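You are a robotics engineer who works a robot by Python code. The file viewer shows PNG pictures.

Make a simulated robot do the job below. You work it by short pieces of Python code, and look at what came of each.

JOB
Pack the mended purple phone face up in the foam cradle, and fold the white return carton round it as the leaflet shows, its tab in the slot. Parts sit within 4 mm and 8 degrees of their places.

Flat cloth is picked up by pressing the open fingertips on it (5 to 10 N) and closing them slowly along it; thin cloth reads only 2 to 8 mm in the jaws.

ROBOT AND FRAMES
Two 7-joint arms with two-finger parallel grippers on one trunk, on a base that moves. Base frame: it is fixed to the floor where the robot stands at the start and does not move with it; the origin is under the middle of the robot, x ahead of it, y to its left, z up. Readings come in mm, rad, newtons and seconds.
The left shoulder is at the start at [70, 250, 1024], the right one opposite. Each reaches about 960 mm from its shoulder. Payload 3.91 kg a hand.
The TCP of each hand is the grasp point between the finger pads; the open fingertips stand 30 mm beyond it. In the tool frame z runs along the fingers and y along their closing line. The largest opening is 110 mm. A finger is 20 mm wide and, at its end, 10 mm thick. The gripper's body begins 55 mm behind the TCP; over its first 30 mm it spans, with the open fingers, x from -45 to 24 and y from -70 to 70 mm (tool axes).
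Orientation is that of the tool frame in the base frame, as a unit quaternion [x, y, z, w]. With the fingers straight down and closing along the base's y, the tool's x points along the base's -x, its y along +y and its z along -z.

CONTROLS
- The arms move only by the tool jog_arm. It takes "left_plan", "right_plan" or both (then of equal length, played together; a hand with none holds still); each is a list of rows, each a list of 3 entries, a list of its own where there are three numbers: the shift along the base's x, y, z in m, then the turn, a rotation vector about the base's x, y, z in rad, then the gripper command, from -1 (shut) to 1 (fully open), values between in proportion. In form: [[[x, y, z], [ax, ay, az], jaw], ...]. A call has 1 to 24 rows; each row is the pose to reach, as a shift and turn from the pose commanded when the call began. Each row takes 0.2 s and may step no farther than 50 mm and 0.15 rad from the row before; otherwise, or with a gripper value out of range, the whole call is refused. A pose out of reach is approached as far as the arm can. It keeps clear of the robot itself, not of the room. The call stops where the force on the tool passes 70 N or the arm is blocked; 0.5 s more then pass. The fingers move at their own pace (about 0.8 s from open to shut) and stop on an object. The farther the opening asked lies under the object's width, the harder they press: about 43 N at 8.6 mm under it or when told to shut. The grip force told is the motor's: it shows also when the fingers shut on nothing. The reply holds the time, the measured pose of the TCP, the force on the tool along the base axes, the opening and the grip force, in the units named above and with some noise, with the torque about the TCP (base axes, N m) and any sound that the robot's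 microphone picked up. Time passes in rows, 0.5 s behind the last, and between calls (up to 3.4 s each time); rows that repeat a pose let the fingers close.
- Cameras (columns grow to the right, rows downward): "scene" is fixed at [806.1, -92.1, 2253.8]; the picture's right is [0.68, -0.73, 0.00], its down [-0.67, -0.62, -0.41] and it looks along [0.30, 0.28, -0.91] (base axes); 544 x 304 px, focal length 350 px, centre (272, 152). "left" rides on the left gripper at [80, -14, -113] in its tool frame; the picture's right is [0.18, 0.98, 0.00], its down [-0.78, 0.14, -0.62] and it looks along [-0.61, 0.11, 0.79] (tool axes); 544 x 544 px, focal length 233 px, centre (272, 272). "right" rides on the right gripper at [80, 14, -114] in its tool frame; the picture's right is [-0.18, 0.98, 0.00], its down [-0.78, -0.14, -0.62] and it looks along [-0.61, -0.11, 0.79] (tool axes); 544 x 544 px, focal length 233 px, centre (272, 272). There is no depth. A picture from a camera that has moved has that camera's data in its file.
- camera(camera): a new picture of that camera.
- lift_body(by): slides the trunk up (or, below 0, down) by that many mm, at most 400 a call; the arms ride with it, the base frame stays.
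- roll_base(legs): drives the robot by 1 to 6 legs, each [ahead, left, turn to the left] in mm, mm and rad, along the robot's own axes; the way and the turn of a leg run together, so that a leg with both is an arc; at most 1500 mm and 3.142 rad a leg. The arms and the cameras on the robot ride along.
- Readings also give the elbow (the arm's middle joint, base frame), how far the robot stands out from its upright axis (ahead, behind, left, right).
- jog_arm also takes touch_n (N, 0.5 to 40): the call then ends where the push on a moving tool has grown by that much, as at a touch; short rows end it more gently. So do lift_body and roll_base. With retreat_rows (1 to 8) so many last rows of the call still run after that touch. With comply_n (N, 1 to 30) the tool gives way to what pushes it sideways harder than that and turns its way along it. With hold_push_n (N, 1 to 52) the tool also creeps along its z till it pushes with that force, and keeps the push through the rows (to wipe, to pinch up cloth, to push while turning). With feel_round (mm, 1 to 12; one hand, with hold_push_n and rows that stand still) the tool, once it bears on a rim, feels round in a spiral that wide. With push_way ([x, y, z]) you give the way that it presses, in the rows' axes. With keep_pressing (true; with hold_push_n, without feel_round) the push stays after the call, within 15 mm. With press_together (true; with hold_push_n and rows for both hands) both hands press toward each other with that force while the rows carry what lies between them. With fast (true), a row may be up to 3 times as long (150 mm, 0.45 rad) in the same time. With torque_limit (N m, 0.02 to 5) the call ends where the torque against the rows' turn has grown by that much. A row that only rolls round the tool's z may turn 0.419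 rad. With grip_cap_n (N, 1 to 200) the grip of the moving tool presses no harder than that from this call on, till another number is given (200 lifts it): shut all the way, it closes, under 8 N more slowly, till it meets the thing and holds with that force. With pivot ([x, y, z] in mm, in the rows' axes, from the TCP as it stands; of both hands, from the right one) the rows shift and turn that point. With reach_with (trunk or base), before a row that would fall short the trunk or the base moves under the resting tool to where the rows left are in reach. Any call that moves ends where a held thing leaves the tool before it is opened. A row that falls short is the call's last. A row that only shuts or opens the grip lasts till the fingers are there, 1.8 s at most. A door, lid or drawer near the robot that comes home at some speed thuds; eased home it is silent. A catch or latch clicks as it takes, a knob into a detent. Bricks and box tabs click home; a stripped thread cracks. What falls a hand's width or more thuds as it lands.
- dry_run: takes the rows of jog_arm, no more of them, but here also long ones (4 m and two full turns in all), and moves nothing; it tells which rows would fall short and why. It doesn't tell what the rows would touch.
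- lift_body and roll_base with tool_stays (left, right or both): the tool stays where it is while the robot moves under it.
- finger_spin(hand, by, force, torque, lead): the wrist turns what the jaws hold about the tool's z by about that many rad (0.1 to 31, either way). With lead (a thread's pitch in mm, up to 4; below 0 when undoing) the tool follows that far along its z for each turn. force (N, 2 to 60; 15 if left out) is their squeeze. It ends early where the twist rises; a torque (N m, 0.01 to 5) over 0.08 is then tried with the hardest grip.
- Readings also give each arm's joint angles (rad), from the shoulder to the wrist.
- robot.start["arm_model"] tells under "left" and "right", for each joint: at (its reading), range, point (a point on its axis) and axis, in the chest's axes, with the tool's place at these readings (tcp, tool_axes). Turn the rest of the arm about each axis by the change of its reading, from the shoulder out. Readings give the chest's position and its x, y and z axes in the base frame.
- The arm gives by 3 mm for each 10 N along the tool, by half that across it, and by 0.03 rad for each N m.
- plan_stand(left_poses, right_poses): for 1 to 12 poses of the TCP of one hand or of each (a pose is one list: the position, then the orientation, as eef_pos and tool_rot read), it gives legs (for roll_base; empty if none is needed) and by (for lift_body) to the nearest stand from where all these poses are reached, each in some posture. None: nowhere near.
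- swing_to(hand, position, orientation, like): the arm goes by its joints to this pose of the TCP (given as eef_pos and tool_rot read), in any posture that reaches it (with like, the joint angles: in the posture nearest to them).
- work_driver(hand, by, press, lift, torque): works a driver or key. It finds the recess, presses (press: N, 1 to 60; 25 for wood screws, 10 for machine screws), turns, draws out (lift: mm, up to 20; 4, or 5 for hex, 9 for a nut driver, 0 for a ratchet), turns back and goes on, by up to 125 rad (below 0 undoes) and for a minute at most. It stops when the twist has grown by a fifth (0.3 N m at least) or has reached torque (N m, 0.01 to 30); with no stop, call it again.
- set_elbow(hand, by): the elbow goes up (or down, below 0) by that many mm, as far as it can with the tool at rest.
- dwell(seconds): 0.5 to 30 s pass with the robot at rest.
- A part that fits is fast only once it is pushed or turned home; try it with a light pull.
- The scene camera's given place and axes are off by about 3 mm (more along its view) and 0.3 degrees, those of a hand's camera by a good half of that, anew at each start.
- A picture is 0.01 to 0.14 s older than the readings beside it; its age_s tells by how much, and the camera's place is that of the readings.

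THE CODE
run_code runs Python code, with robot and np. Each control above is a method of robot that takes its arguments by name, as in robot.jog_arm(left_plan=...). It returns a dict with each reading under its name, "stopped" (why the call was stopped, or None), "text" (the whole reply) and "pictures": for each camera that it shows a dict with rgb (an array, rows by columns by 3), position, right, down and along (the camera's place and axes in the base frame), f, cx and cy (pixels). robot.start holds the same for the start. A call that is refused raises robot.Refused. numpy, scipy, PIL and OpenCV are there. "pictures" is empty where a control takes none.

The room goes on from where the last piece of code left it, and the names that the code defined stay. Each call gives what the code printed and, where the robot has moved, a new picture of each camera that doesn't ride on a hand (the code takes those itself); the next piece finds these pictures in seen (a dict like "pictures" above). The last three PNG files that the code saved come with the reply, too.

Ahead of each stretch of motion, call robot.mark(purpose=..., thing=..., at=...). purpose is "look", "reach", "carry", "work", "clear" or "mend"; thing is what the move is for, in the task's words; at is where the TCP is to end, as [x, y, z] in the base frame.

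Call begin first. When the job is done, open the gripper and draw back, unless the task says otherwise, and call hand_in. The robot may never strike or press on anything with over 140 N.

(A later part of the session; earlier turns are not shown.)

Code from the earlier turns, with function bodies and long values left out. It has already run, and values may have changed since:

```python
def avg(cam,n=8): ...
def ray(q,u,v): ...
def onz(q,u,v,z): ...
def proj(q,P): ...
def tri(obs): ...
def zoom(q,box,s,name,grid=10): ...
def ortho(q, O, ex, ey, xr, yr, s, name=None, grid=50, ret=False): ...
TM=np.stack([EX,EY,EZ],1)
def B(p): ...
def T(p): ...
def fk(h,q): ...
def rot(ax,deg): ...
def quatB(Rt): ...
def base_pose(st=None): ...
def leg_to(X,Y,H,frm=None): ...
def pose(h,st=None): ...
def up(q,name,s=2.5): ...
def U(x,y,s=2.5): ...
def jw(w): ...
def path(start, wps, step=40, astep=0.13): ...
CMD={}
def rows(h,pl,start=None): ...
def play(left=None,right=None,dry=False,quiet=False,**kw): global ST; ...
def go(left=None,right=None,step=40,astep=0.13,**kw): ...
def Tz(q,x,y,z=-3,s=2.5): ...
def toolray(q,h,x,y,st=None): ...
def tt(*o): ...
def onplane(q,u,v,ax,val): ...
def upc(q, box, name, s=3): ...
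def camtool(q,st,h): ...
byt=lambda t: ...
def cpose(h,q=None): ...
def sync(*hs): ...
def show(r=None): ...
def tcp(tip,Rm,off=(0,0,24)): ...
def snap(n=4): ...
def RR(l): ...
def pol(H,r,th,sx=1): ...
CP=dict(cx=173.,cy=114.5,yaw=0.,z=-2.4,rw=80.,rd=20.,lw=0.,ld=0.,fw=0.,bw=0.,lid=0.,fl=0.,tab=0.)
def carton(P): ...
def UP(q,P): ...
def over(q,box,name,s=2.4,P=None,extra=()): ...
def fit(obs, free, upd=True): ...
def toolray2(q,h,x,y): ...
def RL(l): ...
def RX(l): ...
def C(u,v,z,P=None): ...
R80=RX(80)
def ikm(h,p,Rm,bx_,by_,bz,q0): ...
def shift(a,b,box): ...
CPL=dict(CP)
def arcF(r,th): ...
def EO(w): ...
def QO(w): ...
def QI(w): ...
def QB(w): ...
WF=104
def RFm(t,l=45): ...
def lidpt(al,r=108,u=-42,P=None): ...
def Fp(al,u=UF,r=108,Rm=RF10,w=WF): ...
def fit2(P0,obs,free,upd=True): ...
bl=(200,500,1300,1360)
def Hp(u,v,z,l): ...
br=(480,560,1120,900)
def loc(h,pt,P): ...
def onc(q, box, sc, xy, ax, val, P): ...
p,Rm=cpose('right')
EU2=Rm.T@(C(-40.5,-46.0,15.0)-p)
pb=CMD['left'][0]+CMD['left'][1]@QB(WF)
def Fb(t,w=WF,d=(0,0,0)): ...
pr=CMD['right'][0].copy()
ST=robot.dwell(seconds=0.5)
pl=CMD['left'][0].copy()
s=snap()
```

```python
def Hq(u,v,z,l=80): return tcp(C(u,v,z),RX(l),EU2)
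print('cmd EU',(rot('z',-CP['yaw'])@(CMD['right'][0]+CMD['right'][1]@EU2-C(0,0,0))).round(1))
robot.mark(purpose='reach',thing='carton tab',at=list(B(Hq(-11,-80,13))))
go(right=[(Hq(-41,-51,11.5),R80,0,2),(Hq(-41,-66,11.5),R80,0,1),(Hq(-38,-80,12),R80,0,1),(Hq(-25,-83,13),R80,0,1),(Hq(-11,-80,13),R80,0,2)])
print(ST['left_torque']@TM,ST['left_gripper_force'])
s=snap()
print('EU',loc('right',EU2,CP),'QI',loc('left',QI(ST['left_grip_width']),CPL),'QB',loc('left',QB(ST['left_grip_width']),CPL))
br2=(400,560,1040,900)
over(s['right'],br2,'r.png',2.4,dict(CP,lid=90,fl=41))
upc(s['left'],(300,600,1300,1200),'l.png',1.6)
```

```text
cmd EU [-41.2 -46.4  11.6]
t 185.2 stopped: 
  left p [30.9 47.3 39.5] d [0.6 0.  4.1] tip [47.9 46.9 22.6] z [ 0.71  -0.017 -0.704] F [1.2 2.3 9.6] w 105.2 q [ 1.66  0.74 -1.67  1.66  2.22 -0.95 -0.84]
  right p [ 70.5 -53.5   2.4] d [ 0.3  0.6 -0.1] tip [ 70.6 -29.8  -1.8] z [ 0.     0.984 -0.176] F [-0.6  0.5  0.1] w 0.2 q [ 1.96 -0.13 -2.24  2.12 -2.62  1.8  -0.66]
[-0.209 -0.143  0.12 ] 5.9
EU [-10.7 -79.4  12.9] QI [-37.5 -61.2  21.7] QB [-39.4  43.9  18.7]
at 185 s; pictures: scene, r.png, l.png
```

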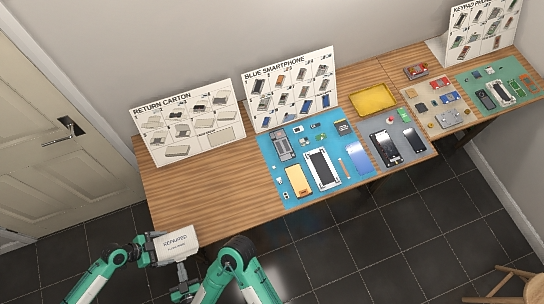

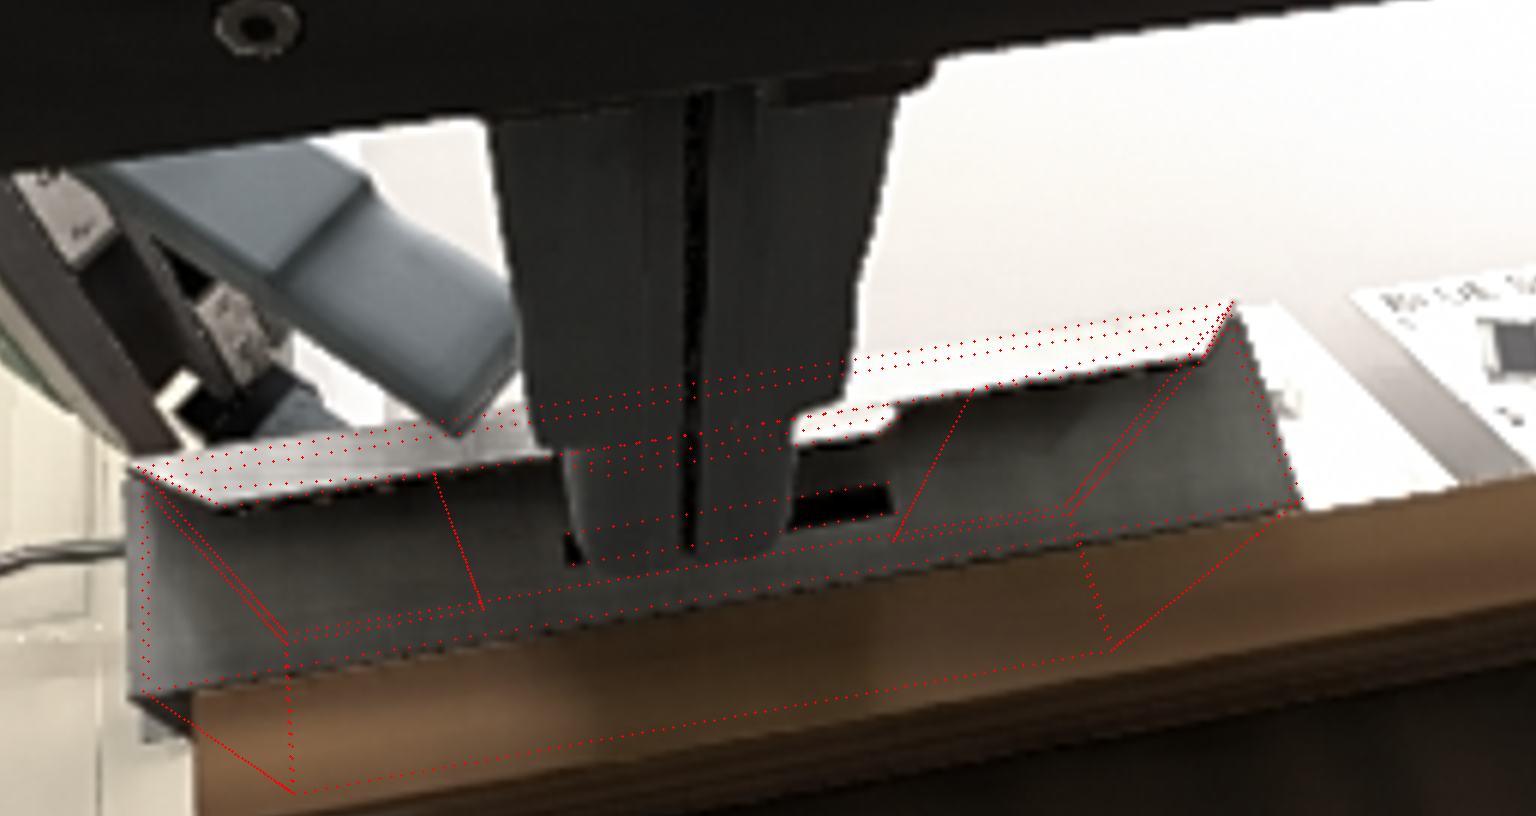

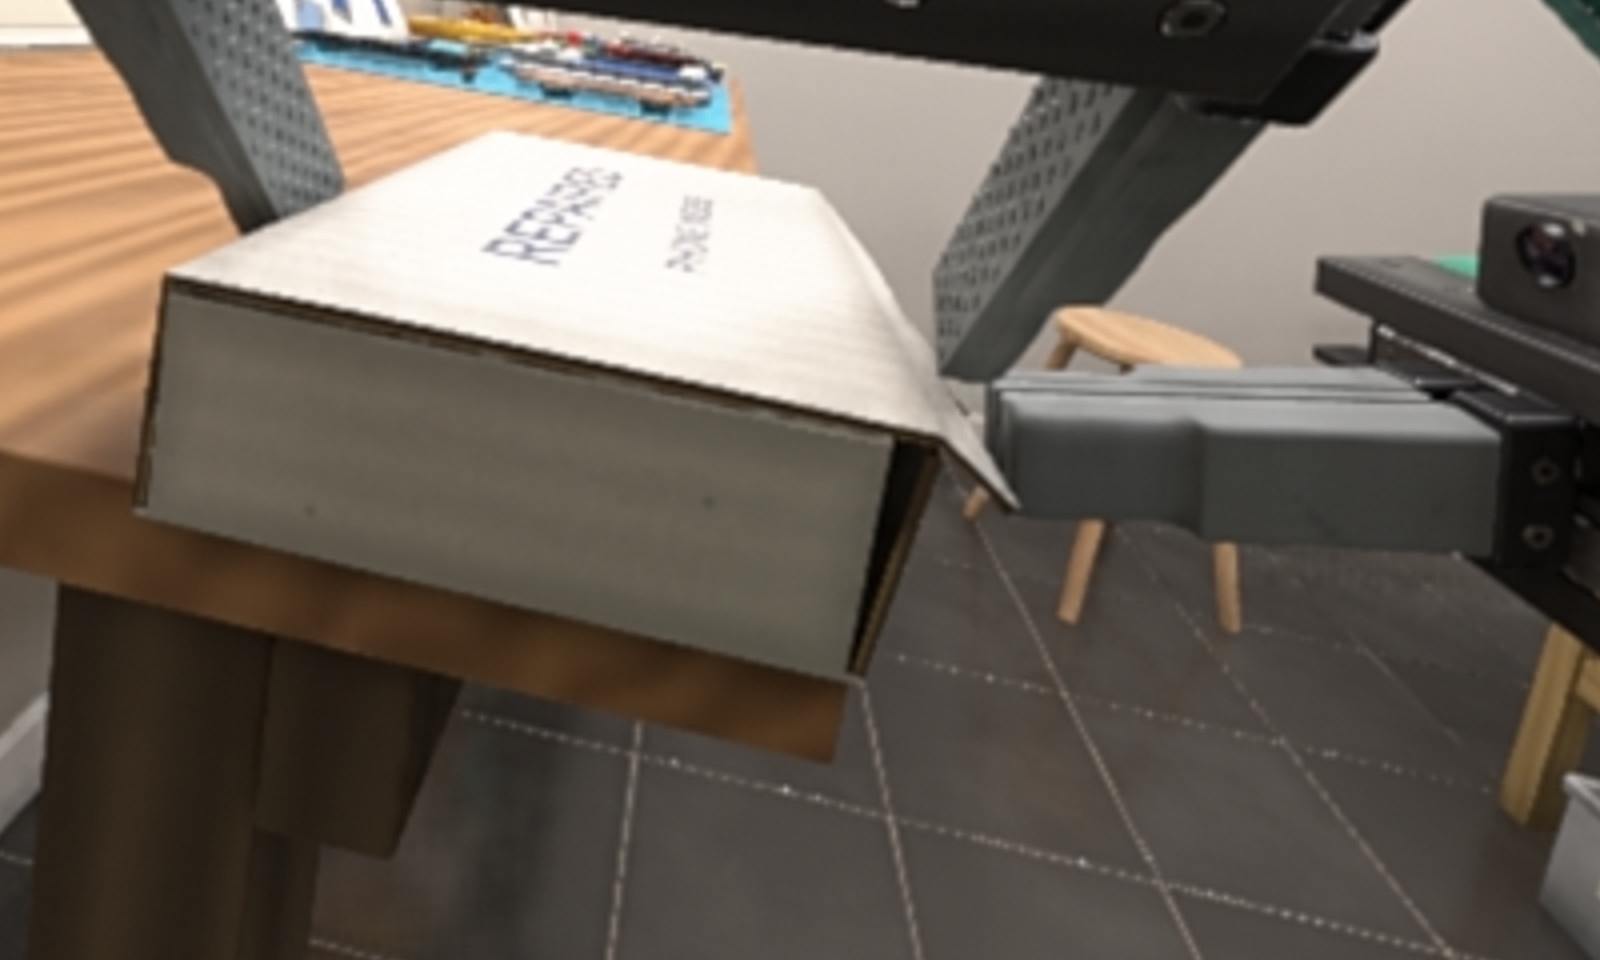

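```python
bl2=(300,600,1300,1200)
CPL.update(lid=90,fl=42,fw=82);CP.update(lid=90,fl=42,fw=82)
fit2(CPL,[(s['left'],bl2,1.6,dict(bLB=(138,511),bLF=(858,678),fL=(936,449),bwL=(168,277),lidL=(941,440),flL=(1018,508),lidR=(813,190),bwR=(488,131)))],['cx','cy','z','yaw','lid','fl','fw'])
fit2(CP,[(s['right'],br2,2.4,dict(fL=(124,470),fR=(1238,303),bLF=(130,695),bRF=(1306,503),s0L=(568,565),s0R=(894,513),s1L=(563,535),s1R=(888,484),flR=(1203,357),flL=(218,511),t0R=(897,408),tabR=(880,438)))],['cx','cy','z','yaw','fl','fw'])
print('EU',loc('right',EU2,CP),'QI',loc('left',QI(105.2),CPL),'QB',loc('left',QB(105.2),CPL))
s=snap(8)
bx=(840,780,1080,960)
p,Rm=cpose('right')
def r2l(pt): return C(*(rot('z',-CP['yaw'])@(pt-C(0,0,0))),CPL)
ex=[r2l(p+Rm@(EU2+d)) for d in [(0,0,0),(0,10,0),(0,-10,0),(20,10,0),(0,0,-60)]]
over(s['left'],bx,'l.png',6,CPL,extra=ex)
upc(s['left'],bx,'a.png',6)
over(s['right'],(600,680,840,840),'r.png',6,CP,extra=[p+Rm@(EU2+d) for d in [(0,0,0),(0,10,0),(0,-10,0),(20,0,0)]])
```

```text
{'cx': 80.3, 'cy': 50.7, 'z': -9.1, 'yaw': 0.1, 'lid': 90.2, 'fl': 39.0, 'fw': 84.9} rms px 0.73
{'cx': 80.2, 'cy': 51.6, 'z': -7.6, 'yaw': 0.1, 'fl': 42.1, 'fw': 82.0} rms px 0.48
EU [-10.5 -77.3  13.7] QI [-37.7 -59.2  22.8] QB [-37.9  45.9  19.8]
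at 185 s; pictures: l.png, a.png, r.png
```

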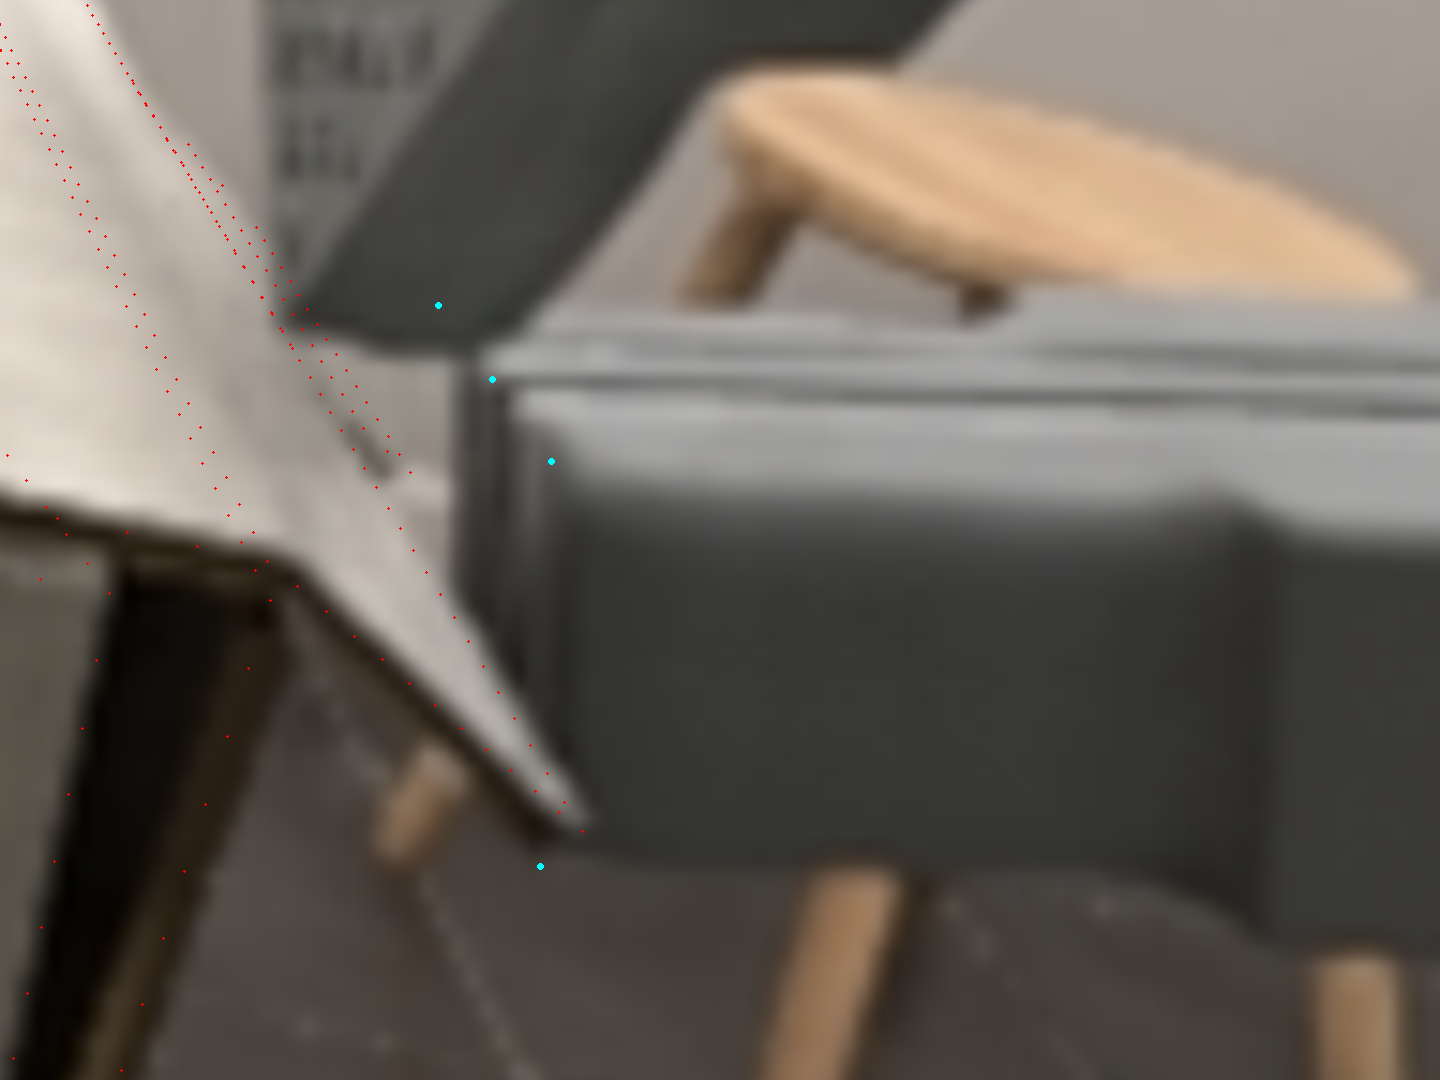

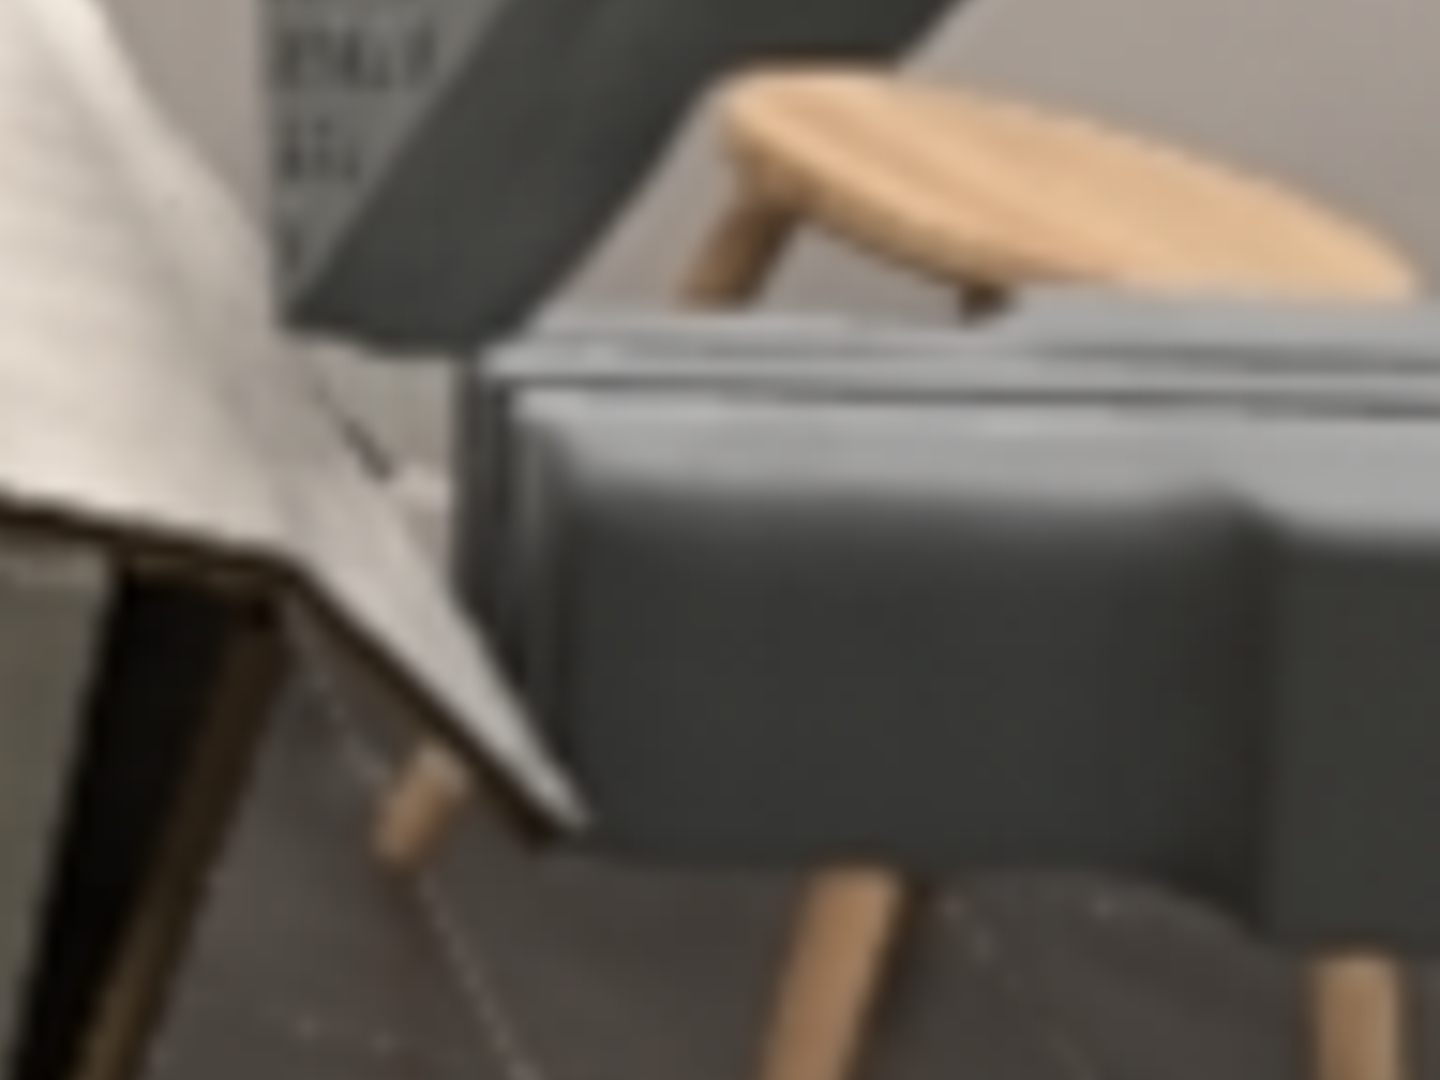

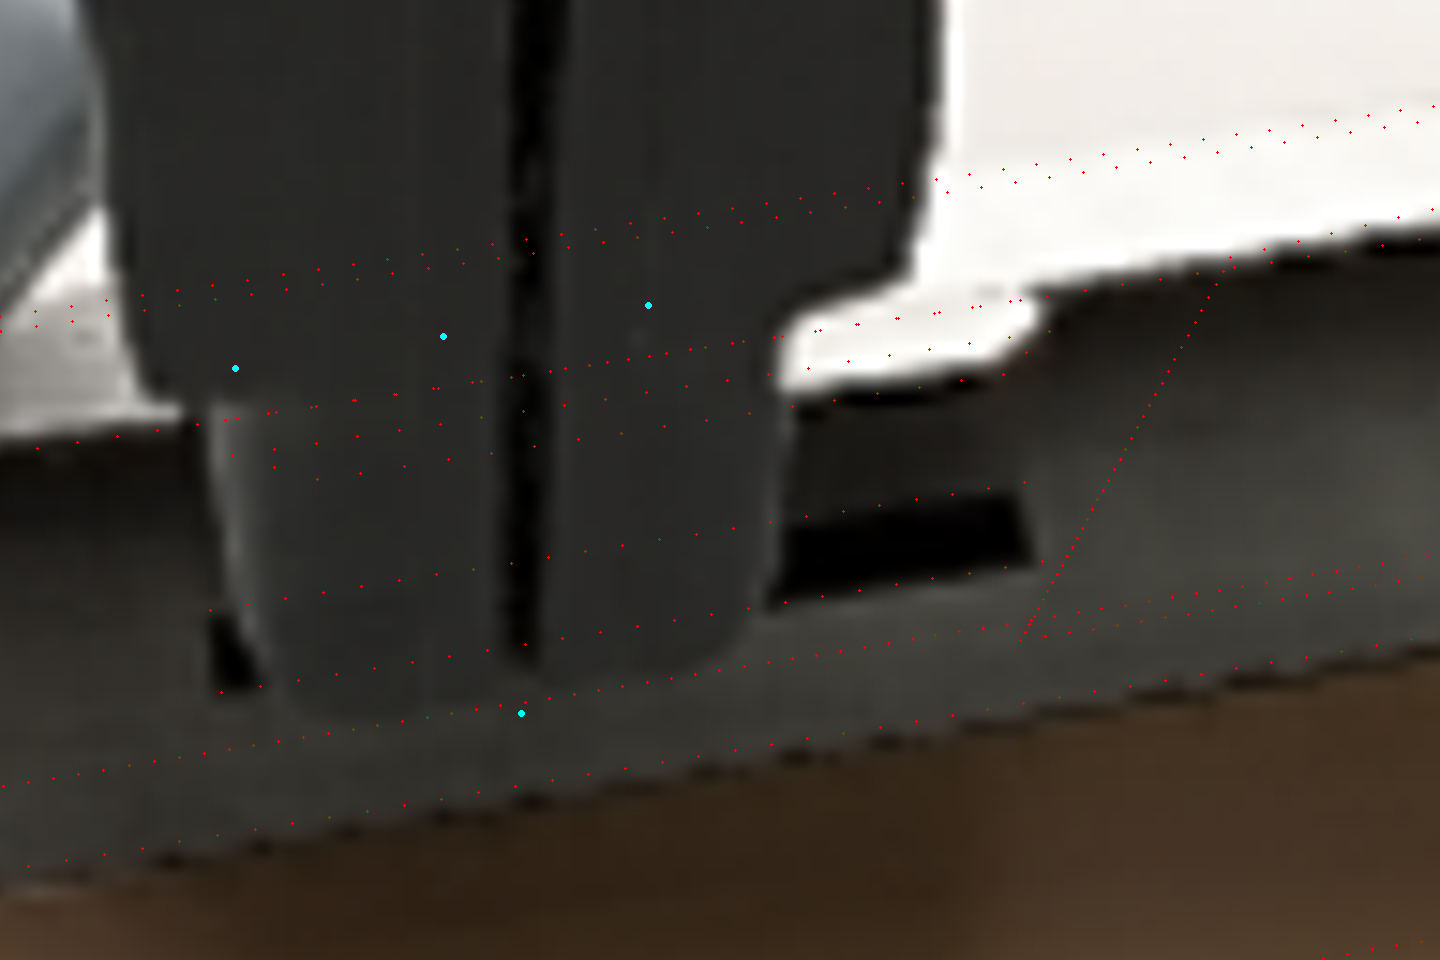

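```python
def Hrel(dv,dz,du=0): return CMD['right'][0]+[du,dv,dz]
e0=np.array([-77.3,13.7])
wp=[(-72,13.5),(-69,12.3),(-64,9.3)]
W=[(Hrel(*(np.array(w)-e0)),None,0,n) for w,n in zip(wp,(1,2,3))]
robot.mark(purpose='work',thing='carton tab',at=list(B(W[-1][0])))
go(right=W)
def look():
    global s
    print('TL',(ST['left_torque']@TM).round(2),'grip',ST['left_gripper_force'],'TR',(ST['right_torque']@TM).round(2))
    s=snap(6)
    print('EU',loc('right',EU2,CP),'QI',loc('left',QI(ST['left_grip_width']),CPL),'QB',loc('left',QB(ST['left_grip_width']),CPL))
    upc(s['right'],br2,'r.png',2.4);upc(s['left'],bl2,'l.png',1.6);upc(s['right'],(600,680,840,840),'a.png',6)
look()
```

```text
t 186.7 stopped: 
  left p [30.8 47.9 38.9] d [0.5 0.6 3.4] tip [47.8 47.6 21.9] z [ 0.709 -0.012 -0.705] F [1.3 3.3 6. ] w 104.6 q [ 1.66  0.74 -1.67  1.66  2.21 -0.94 -0.84]
  right p [ 69.9 -41.9  -2.2] d [-0.3 -1.1 -0.3] tip [ 70.  -18.2  -6.5] z [ 0.001  0.984 -0.177] F [-0.3 -4.6 -2.2] w 0.2 q [ 1.95 -0.13 -2.25  2.09 -2.63  1.77 -0.67]
TL [ 0.07 -0.09  0.08] grip 3.3 TR [-0.03  0.01 -0.02]
EU [-11.  -65.7   9. ] QI [-37.8 -58.1  21.8] QB [-38.   46.4  19.6]
at 187 s; pictures: scene, r.png, l.png, a.png
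```

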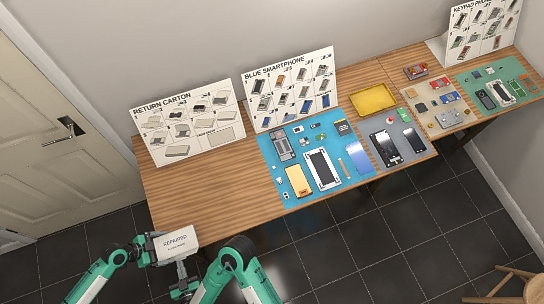

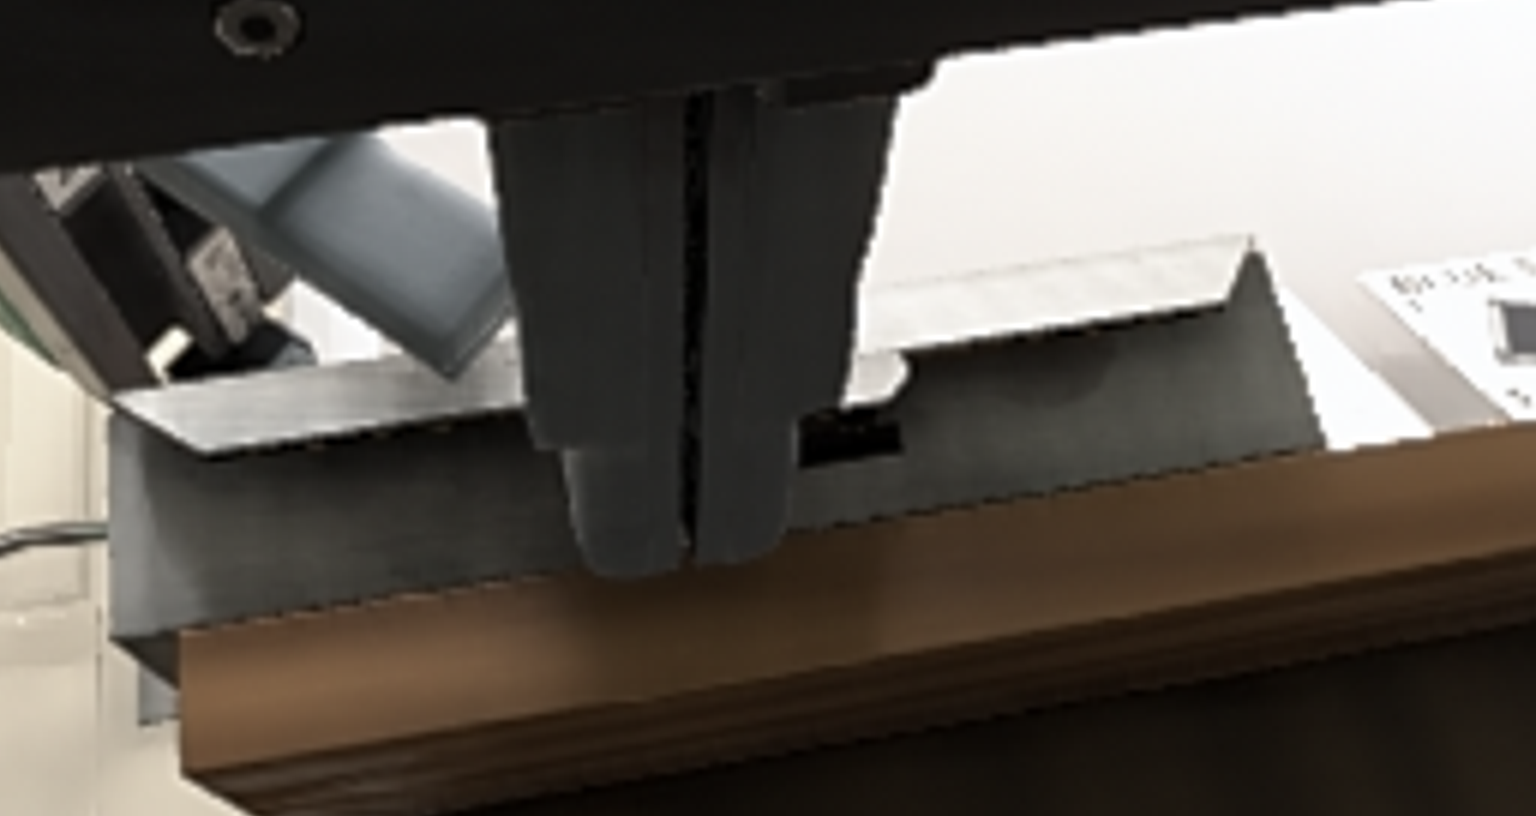

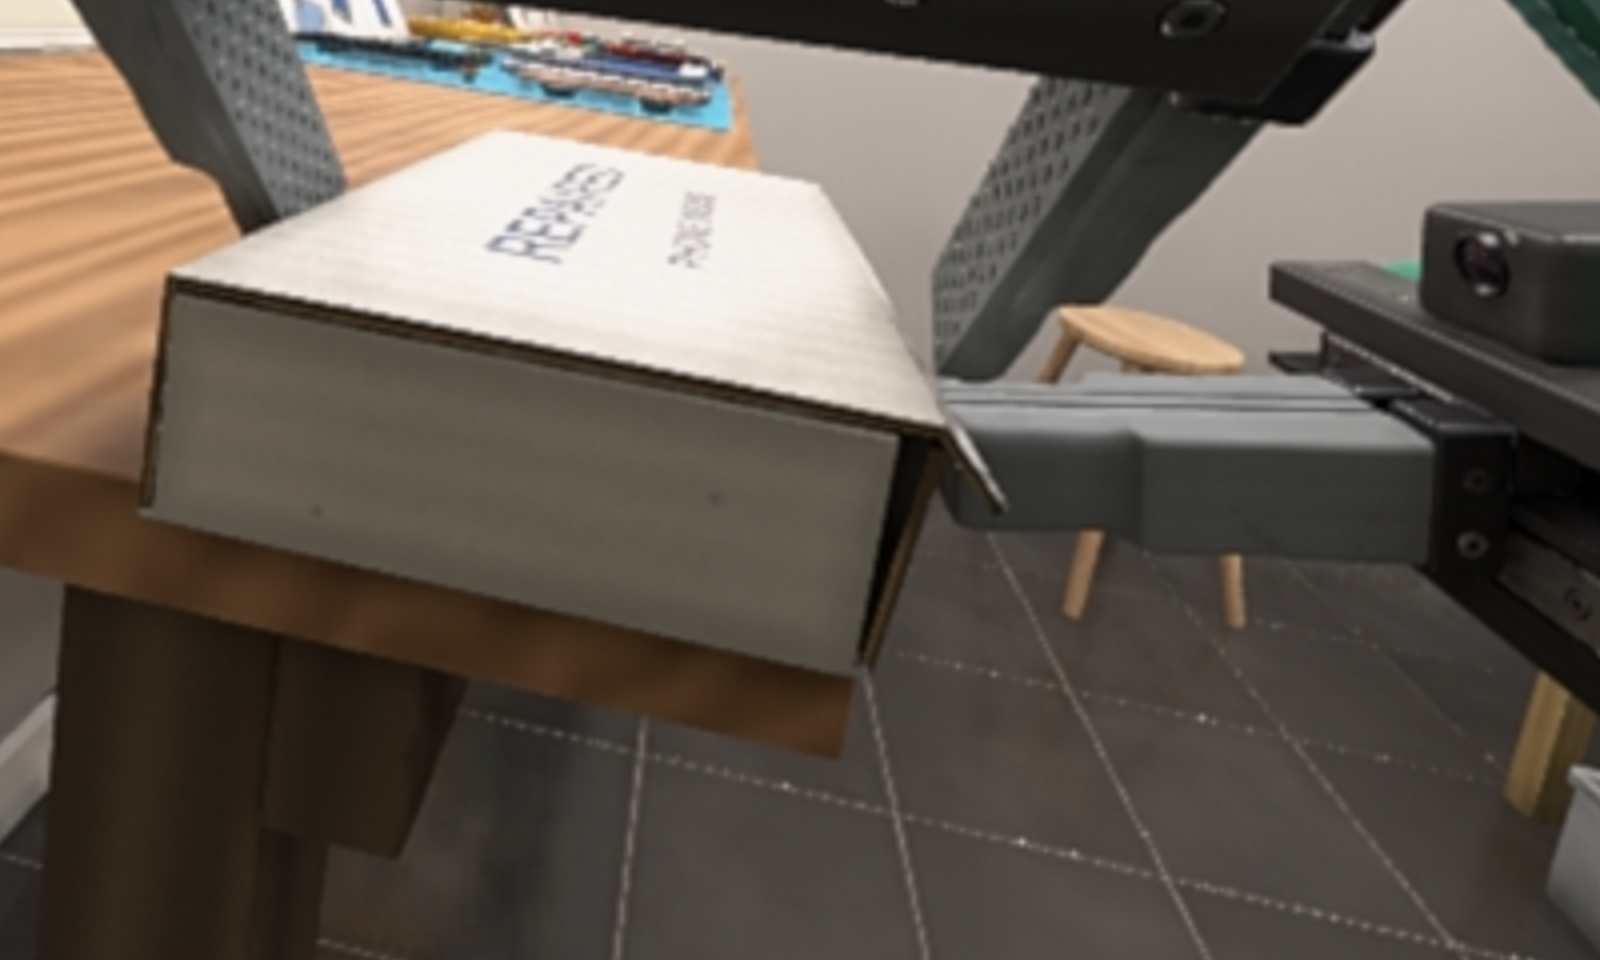

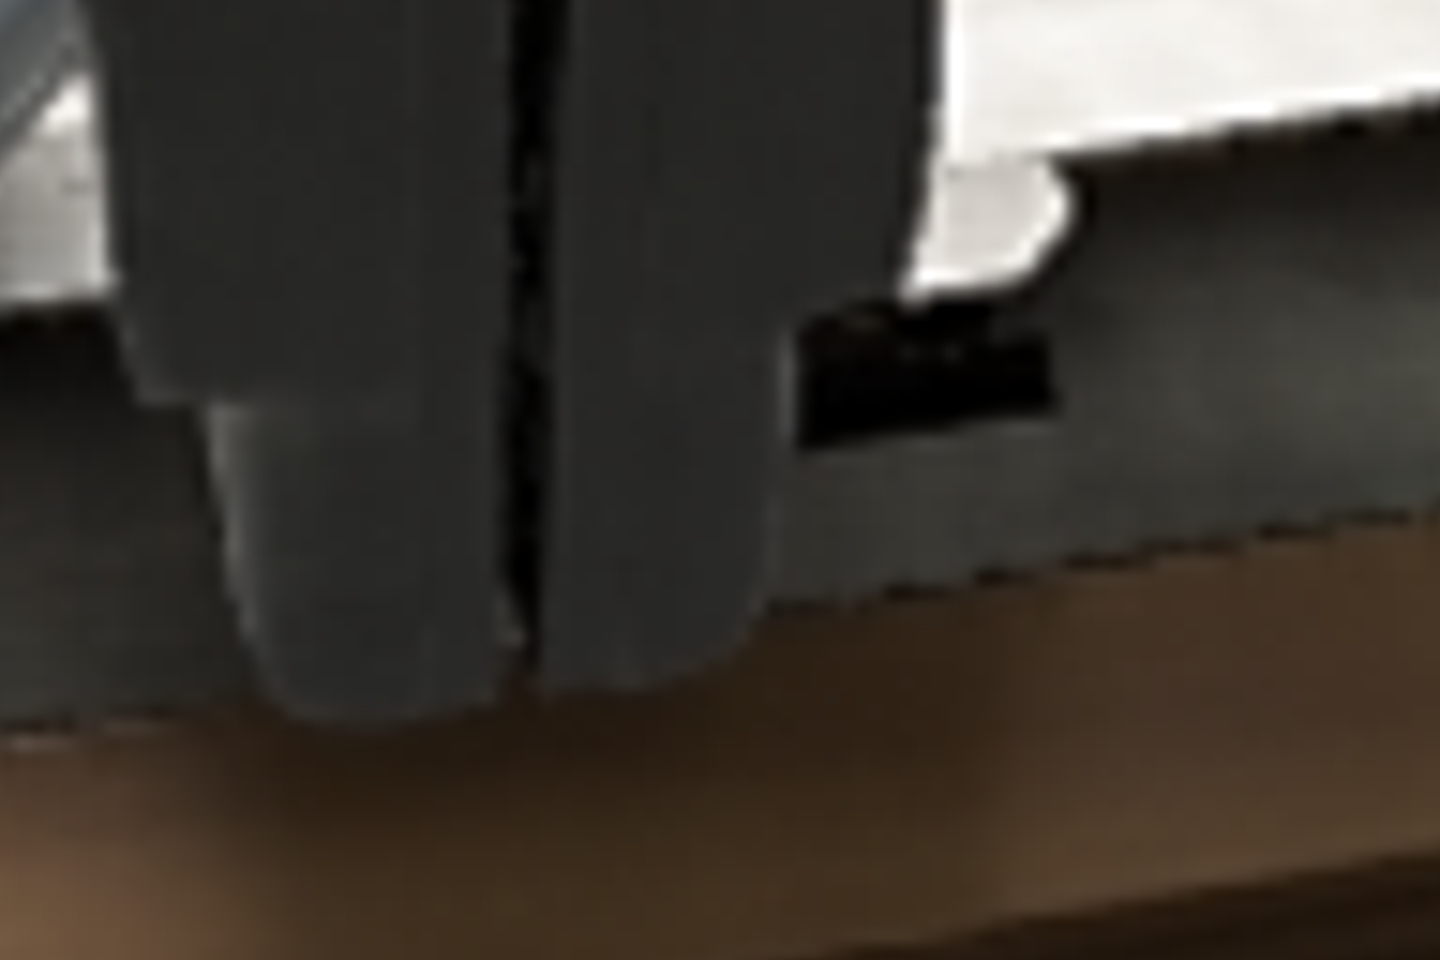

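```python
ba=(600,680,840,840)
CP.update(fl=48,tab=20)
fit2(CPL,[(s['left'],bl2,1.6,dict(bLB=(143,511),bLF=(868,670),fL=(942,441),bwL=(171,277),lidL=(950,428),flL=(1004,511),lidR=(817,185),bwR=(490,130)))],['cx','cy','z','yaw','lid','fl','fw'])
fit2(CP,[(s['right'],br2,2.4,dict(lidL=(110,397),lidR=(1252,235),bLF=(112,637),bRF=(1327,445),flR=(1224,302),flL=(208,458))),(s['right'],ba,6,dict(s0R=(1060,412),s1R=(1045,335),t0R=(1060,160),tabR=(1010,298),t1R=(1082,215)))],['cx','cy','z','yaw','lid','fl','tab'])
print('EU',loc('right',EU2,CP),'QI',loc('left',QI(104.6),CPL),'QB',loc('left',QB(104.6),CPL))
def sect(P):
    pts,_=carton(P);f=lambda k:(rot('z',-P['yaw'])@(pts[k]-C(0,0,0,P)))[1:].round(1)
    print('A',f('lidR'),'B',f('flR'),'tip',f('tabR'),'slot',f('s0R'),f('s1R'),'walltop',f('fR'))
sect(CP);sect(CPL)
over(s['right'],ba,'a.png',6,CP)
p,Rm=cpose('right')
over(s['left'],bx,'l.png',6,dict(CPL,tab=CP['tab']),extra=[r2l(p+Rm@(EU2+d)) for d in [(0,0,0),(0,10,0),(20,10,0),(0,0,-20),(0,0,-40)]])
```

```text
{'cx': 79.9, 'cy': 50.9, 'z': -8.9, 'yaw': 0.2, 'lid': 89.9, 'fl': 48.6, 'fw': 85.4} rms px 0.7
{'cx': 80.5, 'cy': 53.1, 'z': -7.5, 'yaw': 0.0, 'lid': 89.3, 'fl': 50.0, 'tab': 14.2} rms px 0.46
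EU [-11.2 -67.2   8.9] QI [-37.5 -58.3  21.6] QB [-37.5  46.3  19.4]
A [-48.   31.8] B [-62.   15.5] tip [-66.4   6.8] slot [-46.7   7.4] [-47.4  11.9] walltop [-49.8  29. ]
A [-48.   30.9] B [-62.2  14.8] tip [-68.7   7.4] slot [-46.3   7.5] [-46.7  12. ] walltop [-48.   29.2]
at 187 s; pictures: a.png, l.png
```

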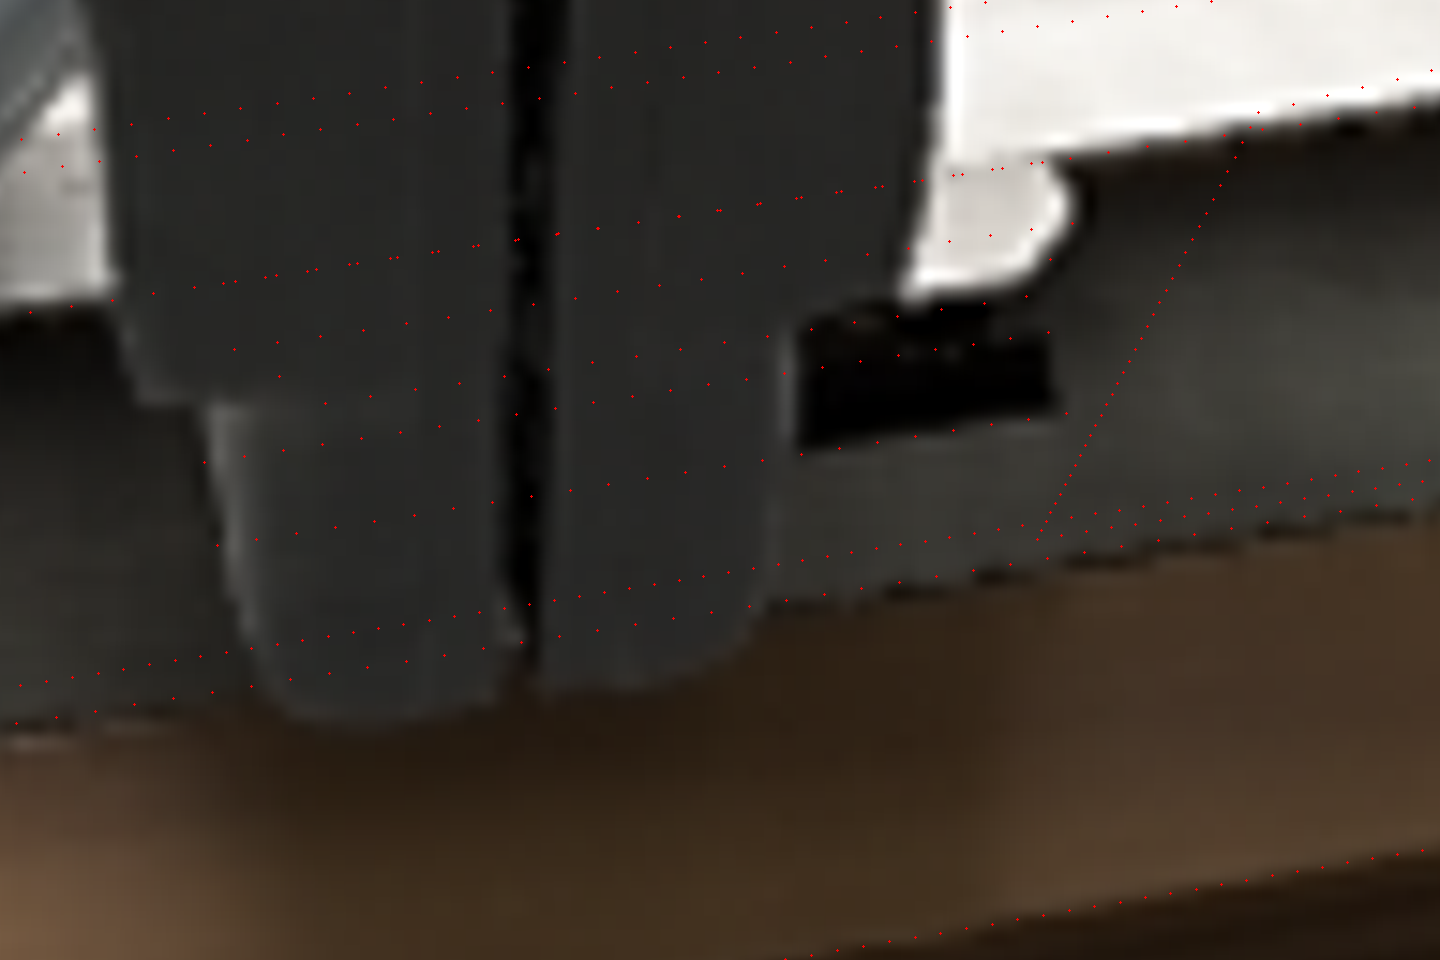

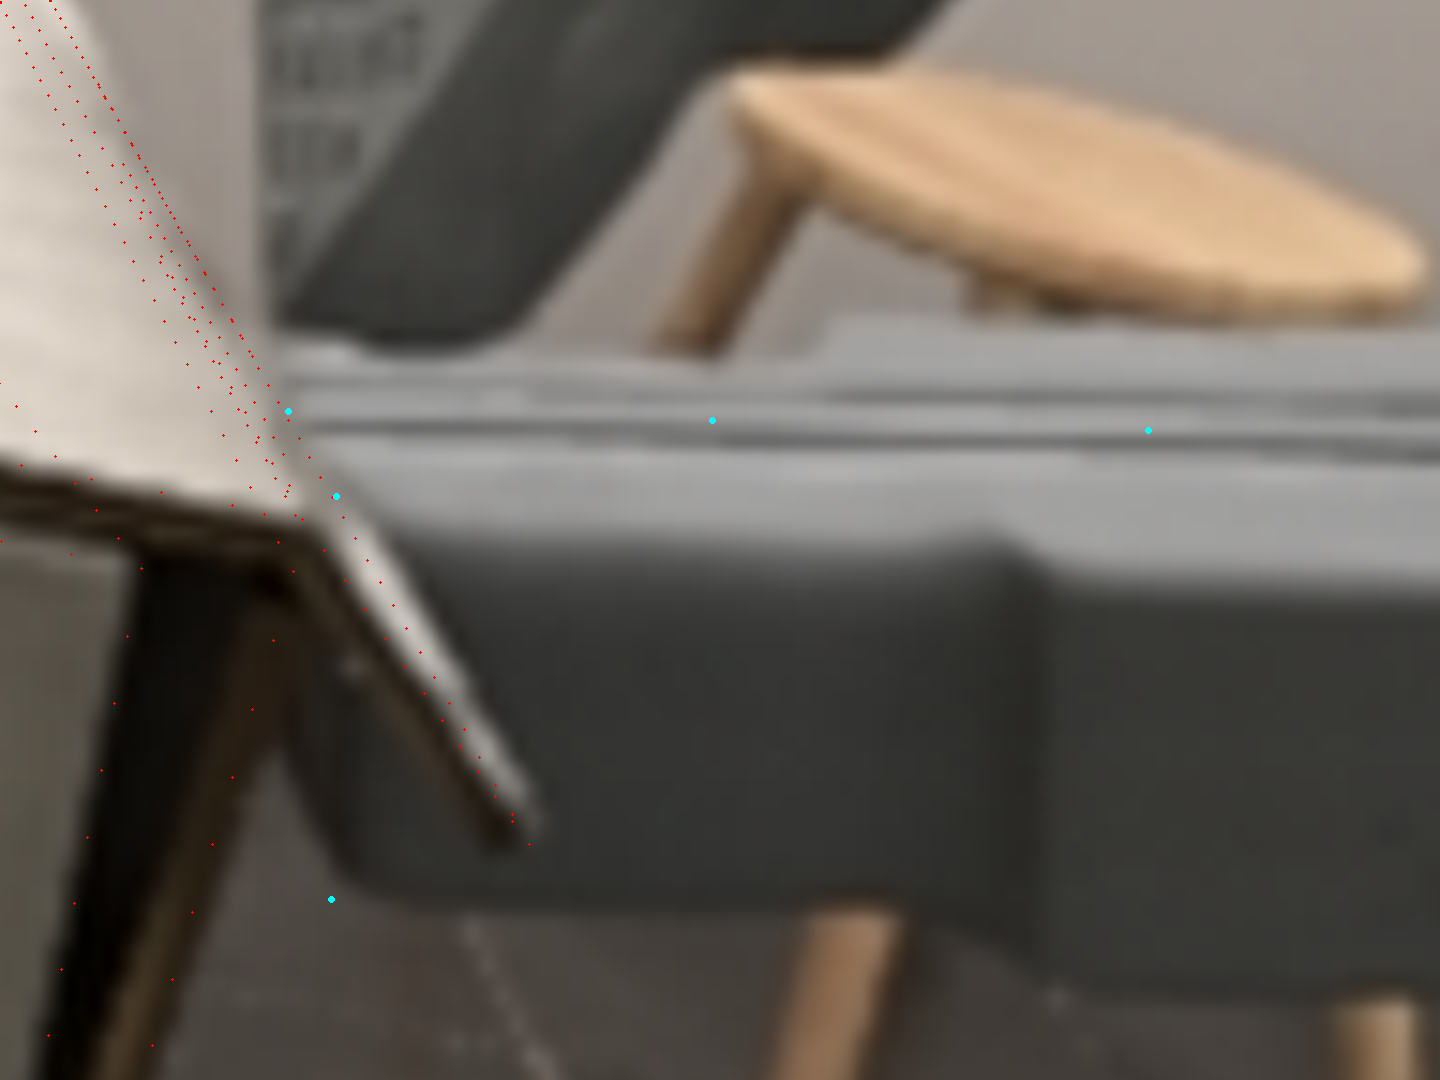

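```python
e0=np.array([-67.0,8.5])
wp=[(-63,7.0),(-58.5,7.4),(-54,8.4),(-48,9.0)]
W=[(Hrel(*(np.array(w)-e0)),None,0,n) for w,n in zip(wp,(2,2,2,2))]
robot.mark(purpose='work',thing='carton tab',at=list(B(W[-1][0])))
go(right=W)
look()
```

```text
t 188.6 stopped: 
  left p [30.1 50.  36.9] d [-0.2  2.7  1.5] tip [47.  49.7 20. ] z [ 0.707 -0.013 -0.707] F [-0.4  2.9  3.7] w 105.0 q [ 1.66  0.74 -1.67  1.66  2.21 -0.94 -0.84]
  right p [ 70.  -20.9  -1.9] d [-0.2  0.8 -0.5] tip [70.1  2.7 -6.2] z [ 0.001  0.984 -0.177] F [ 0.1 -1.7 -1.8] w 0.2 q [ 1.96 -0.11 -2.27  2.05 -2.65  1.72 -0.69]
TL [ 0.04 -0.05  0.14] grip 4.3 TR [-0.06  0.01 -0.07]
EU [-11.1 -46.3   9.2] QI [-38.4 -56.4  19.6] QB [-38.2  48.6  17.4]
at 189 s; pictures: scene, r.png, l.png, a.png
```

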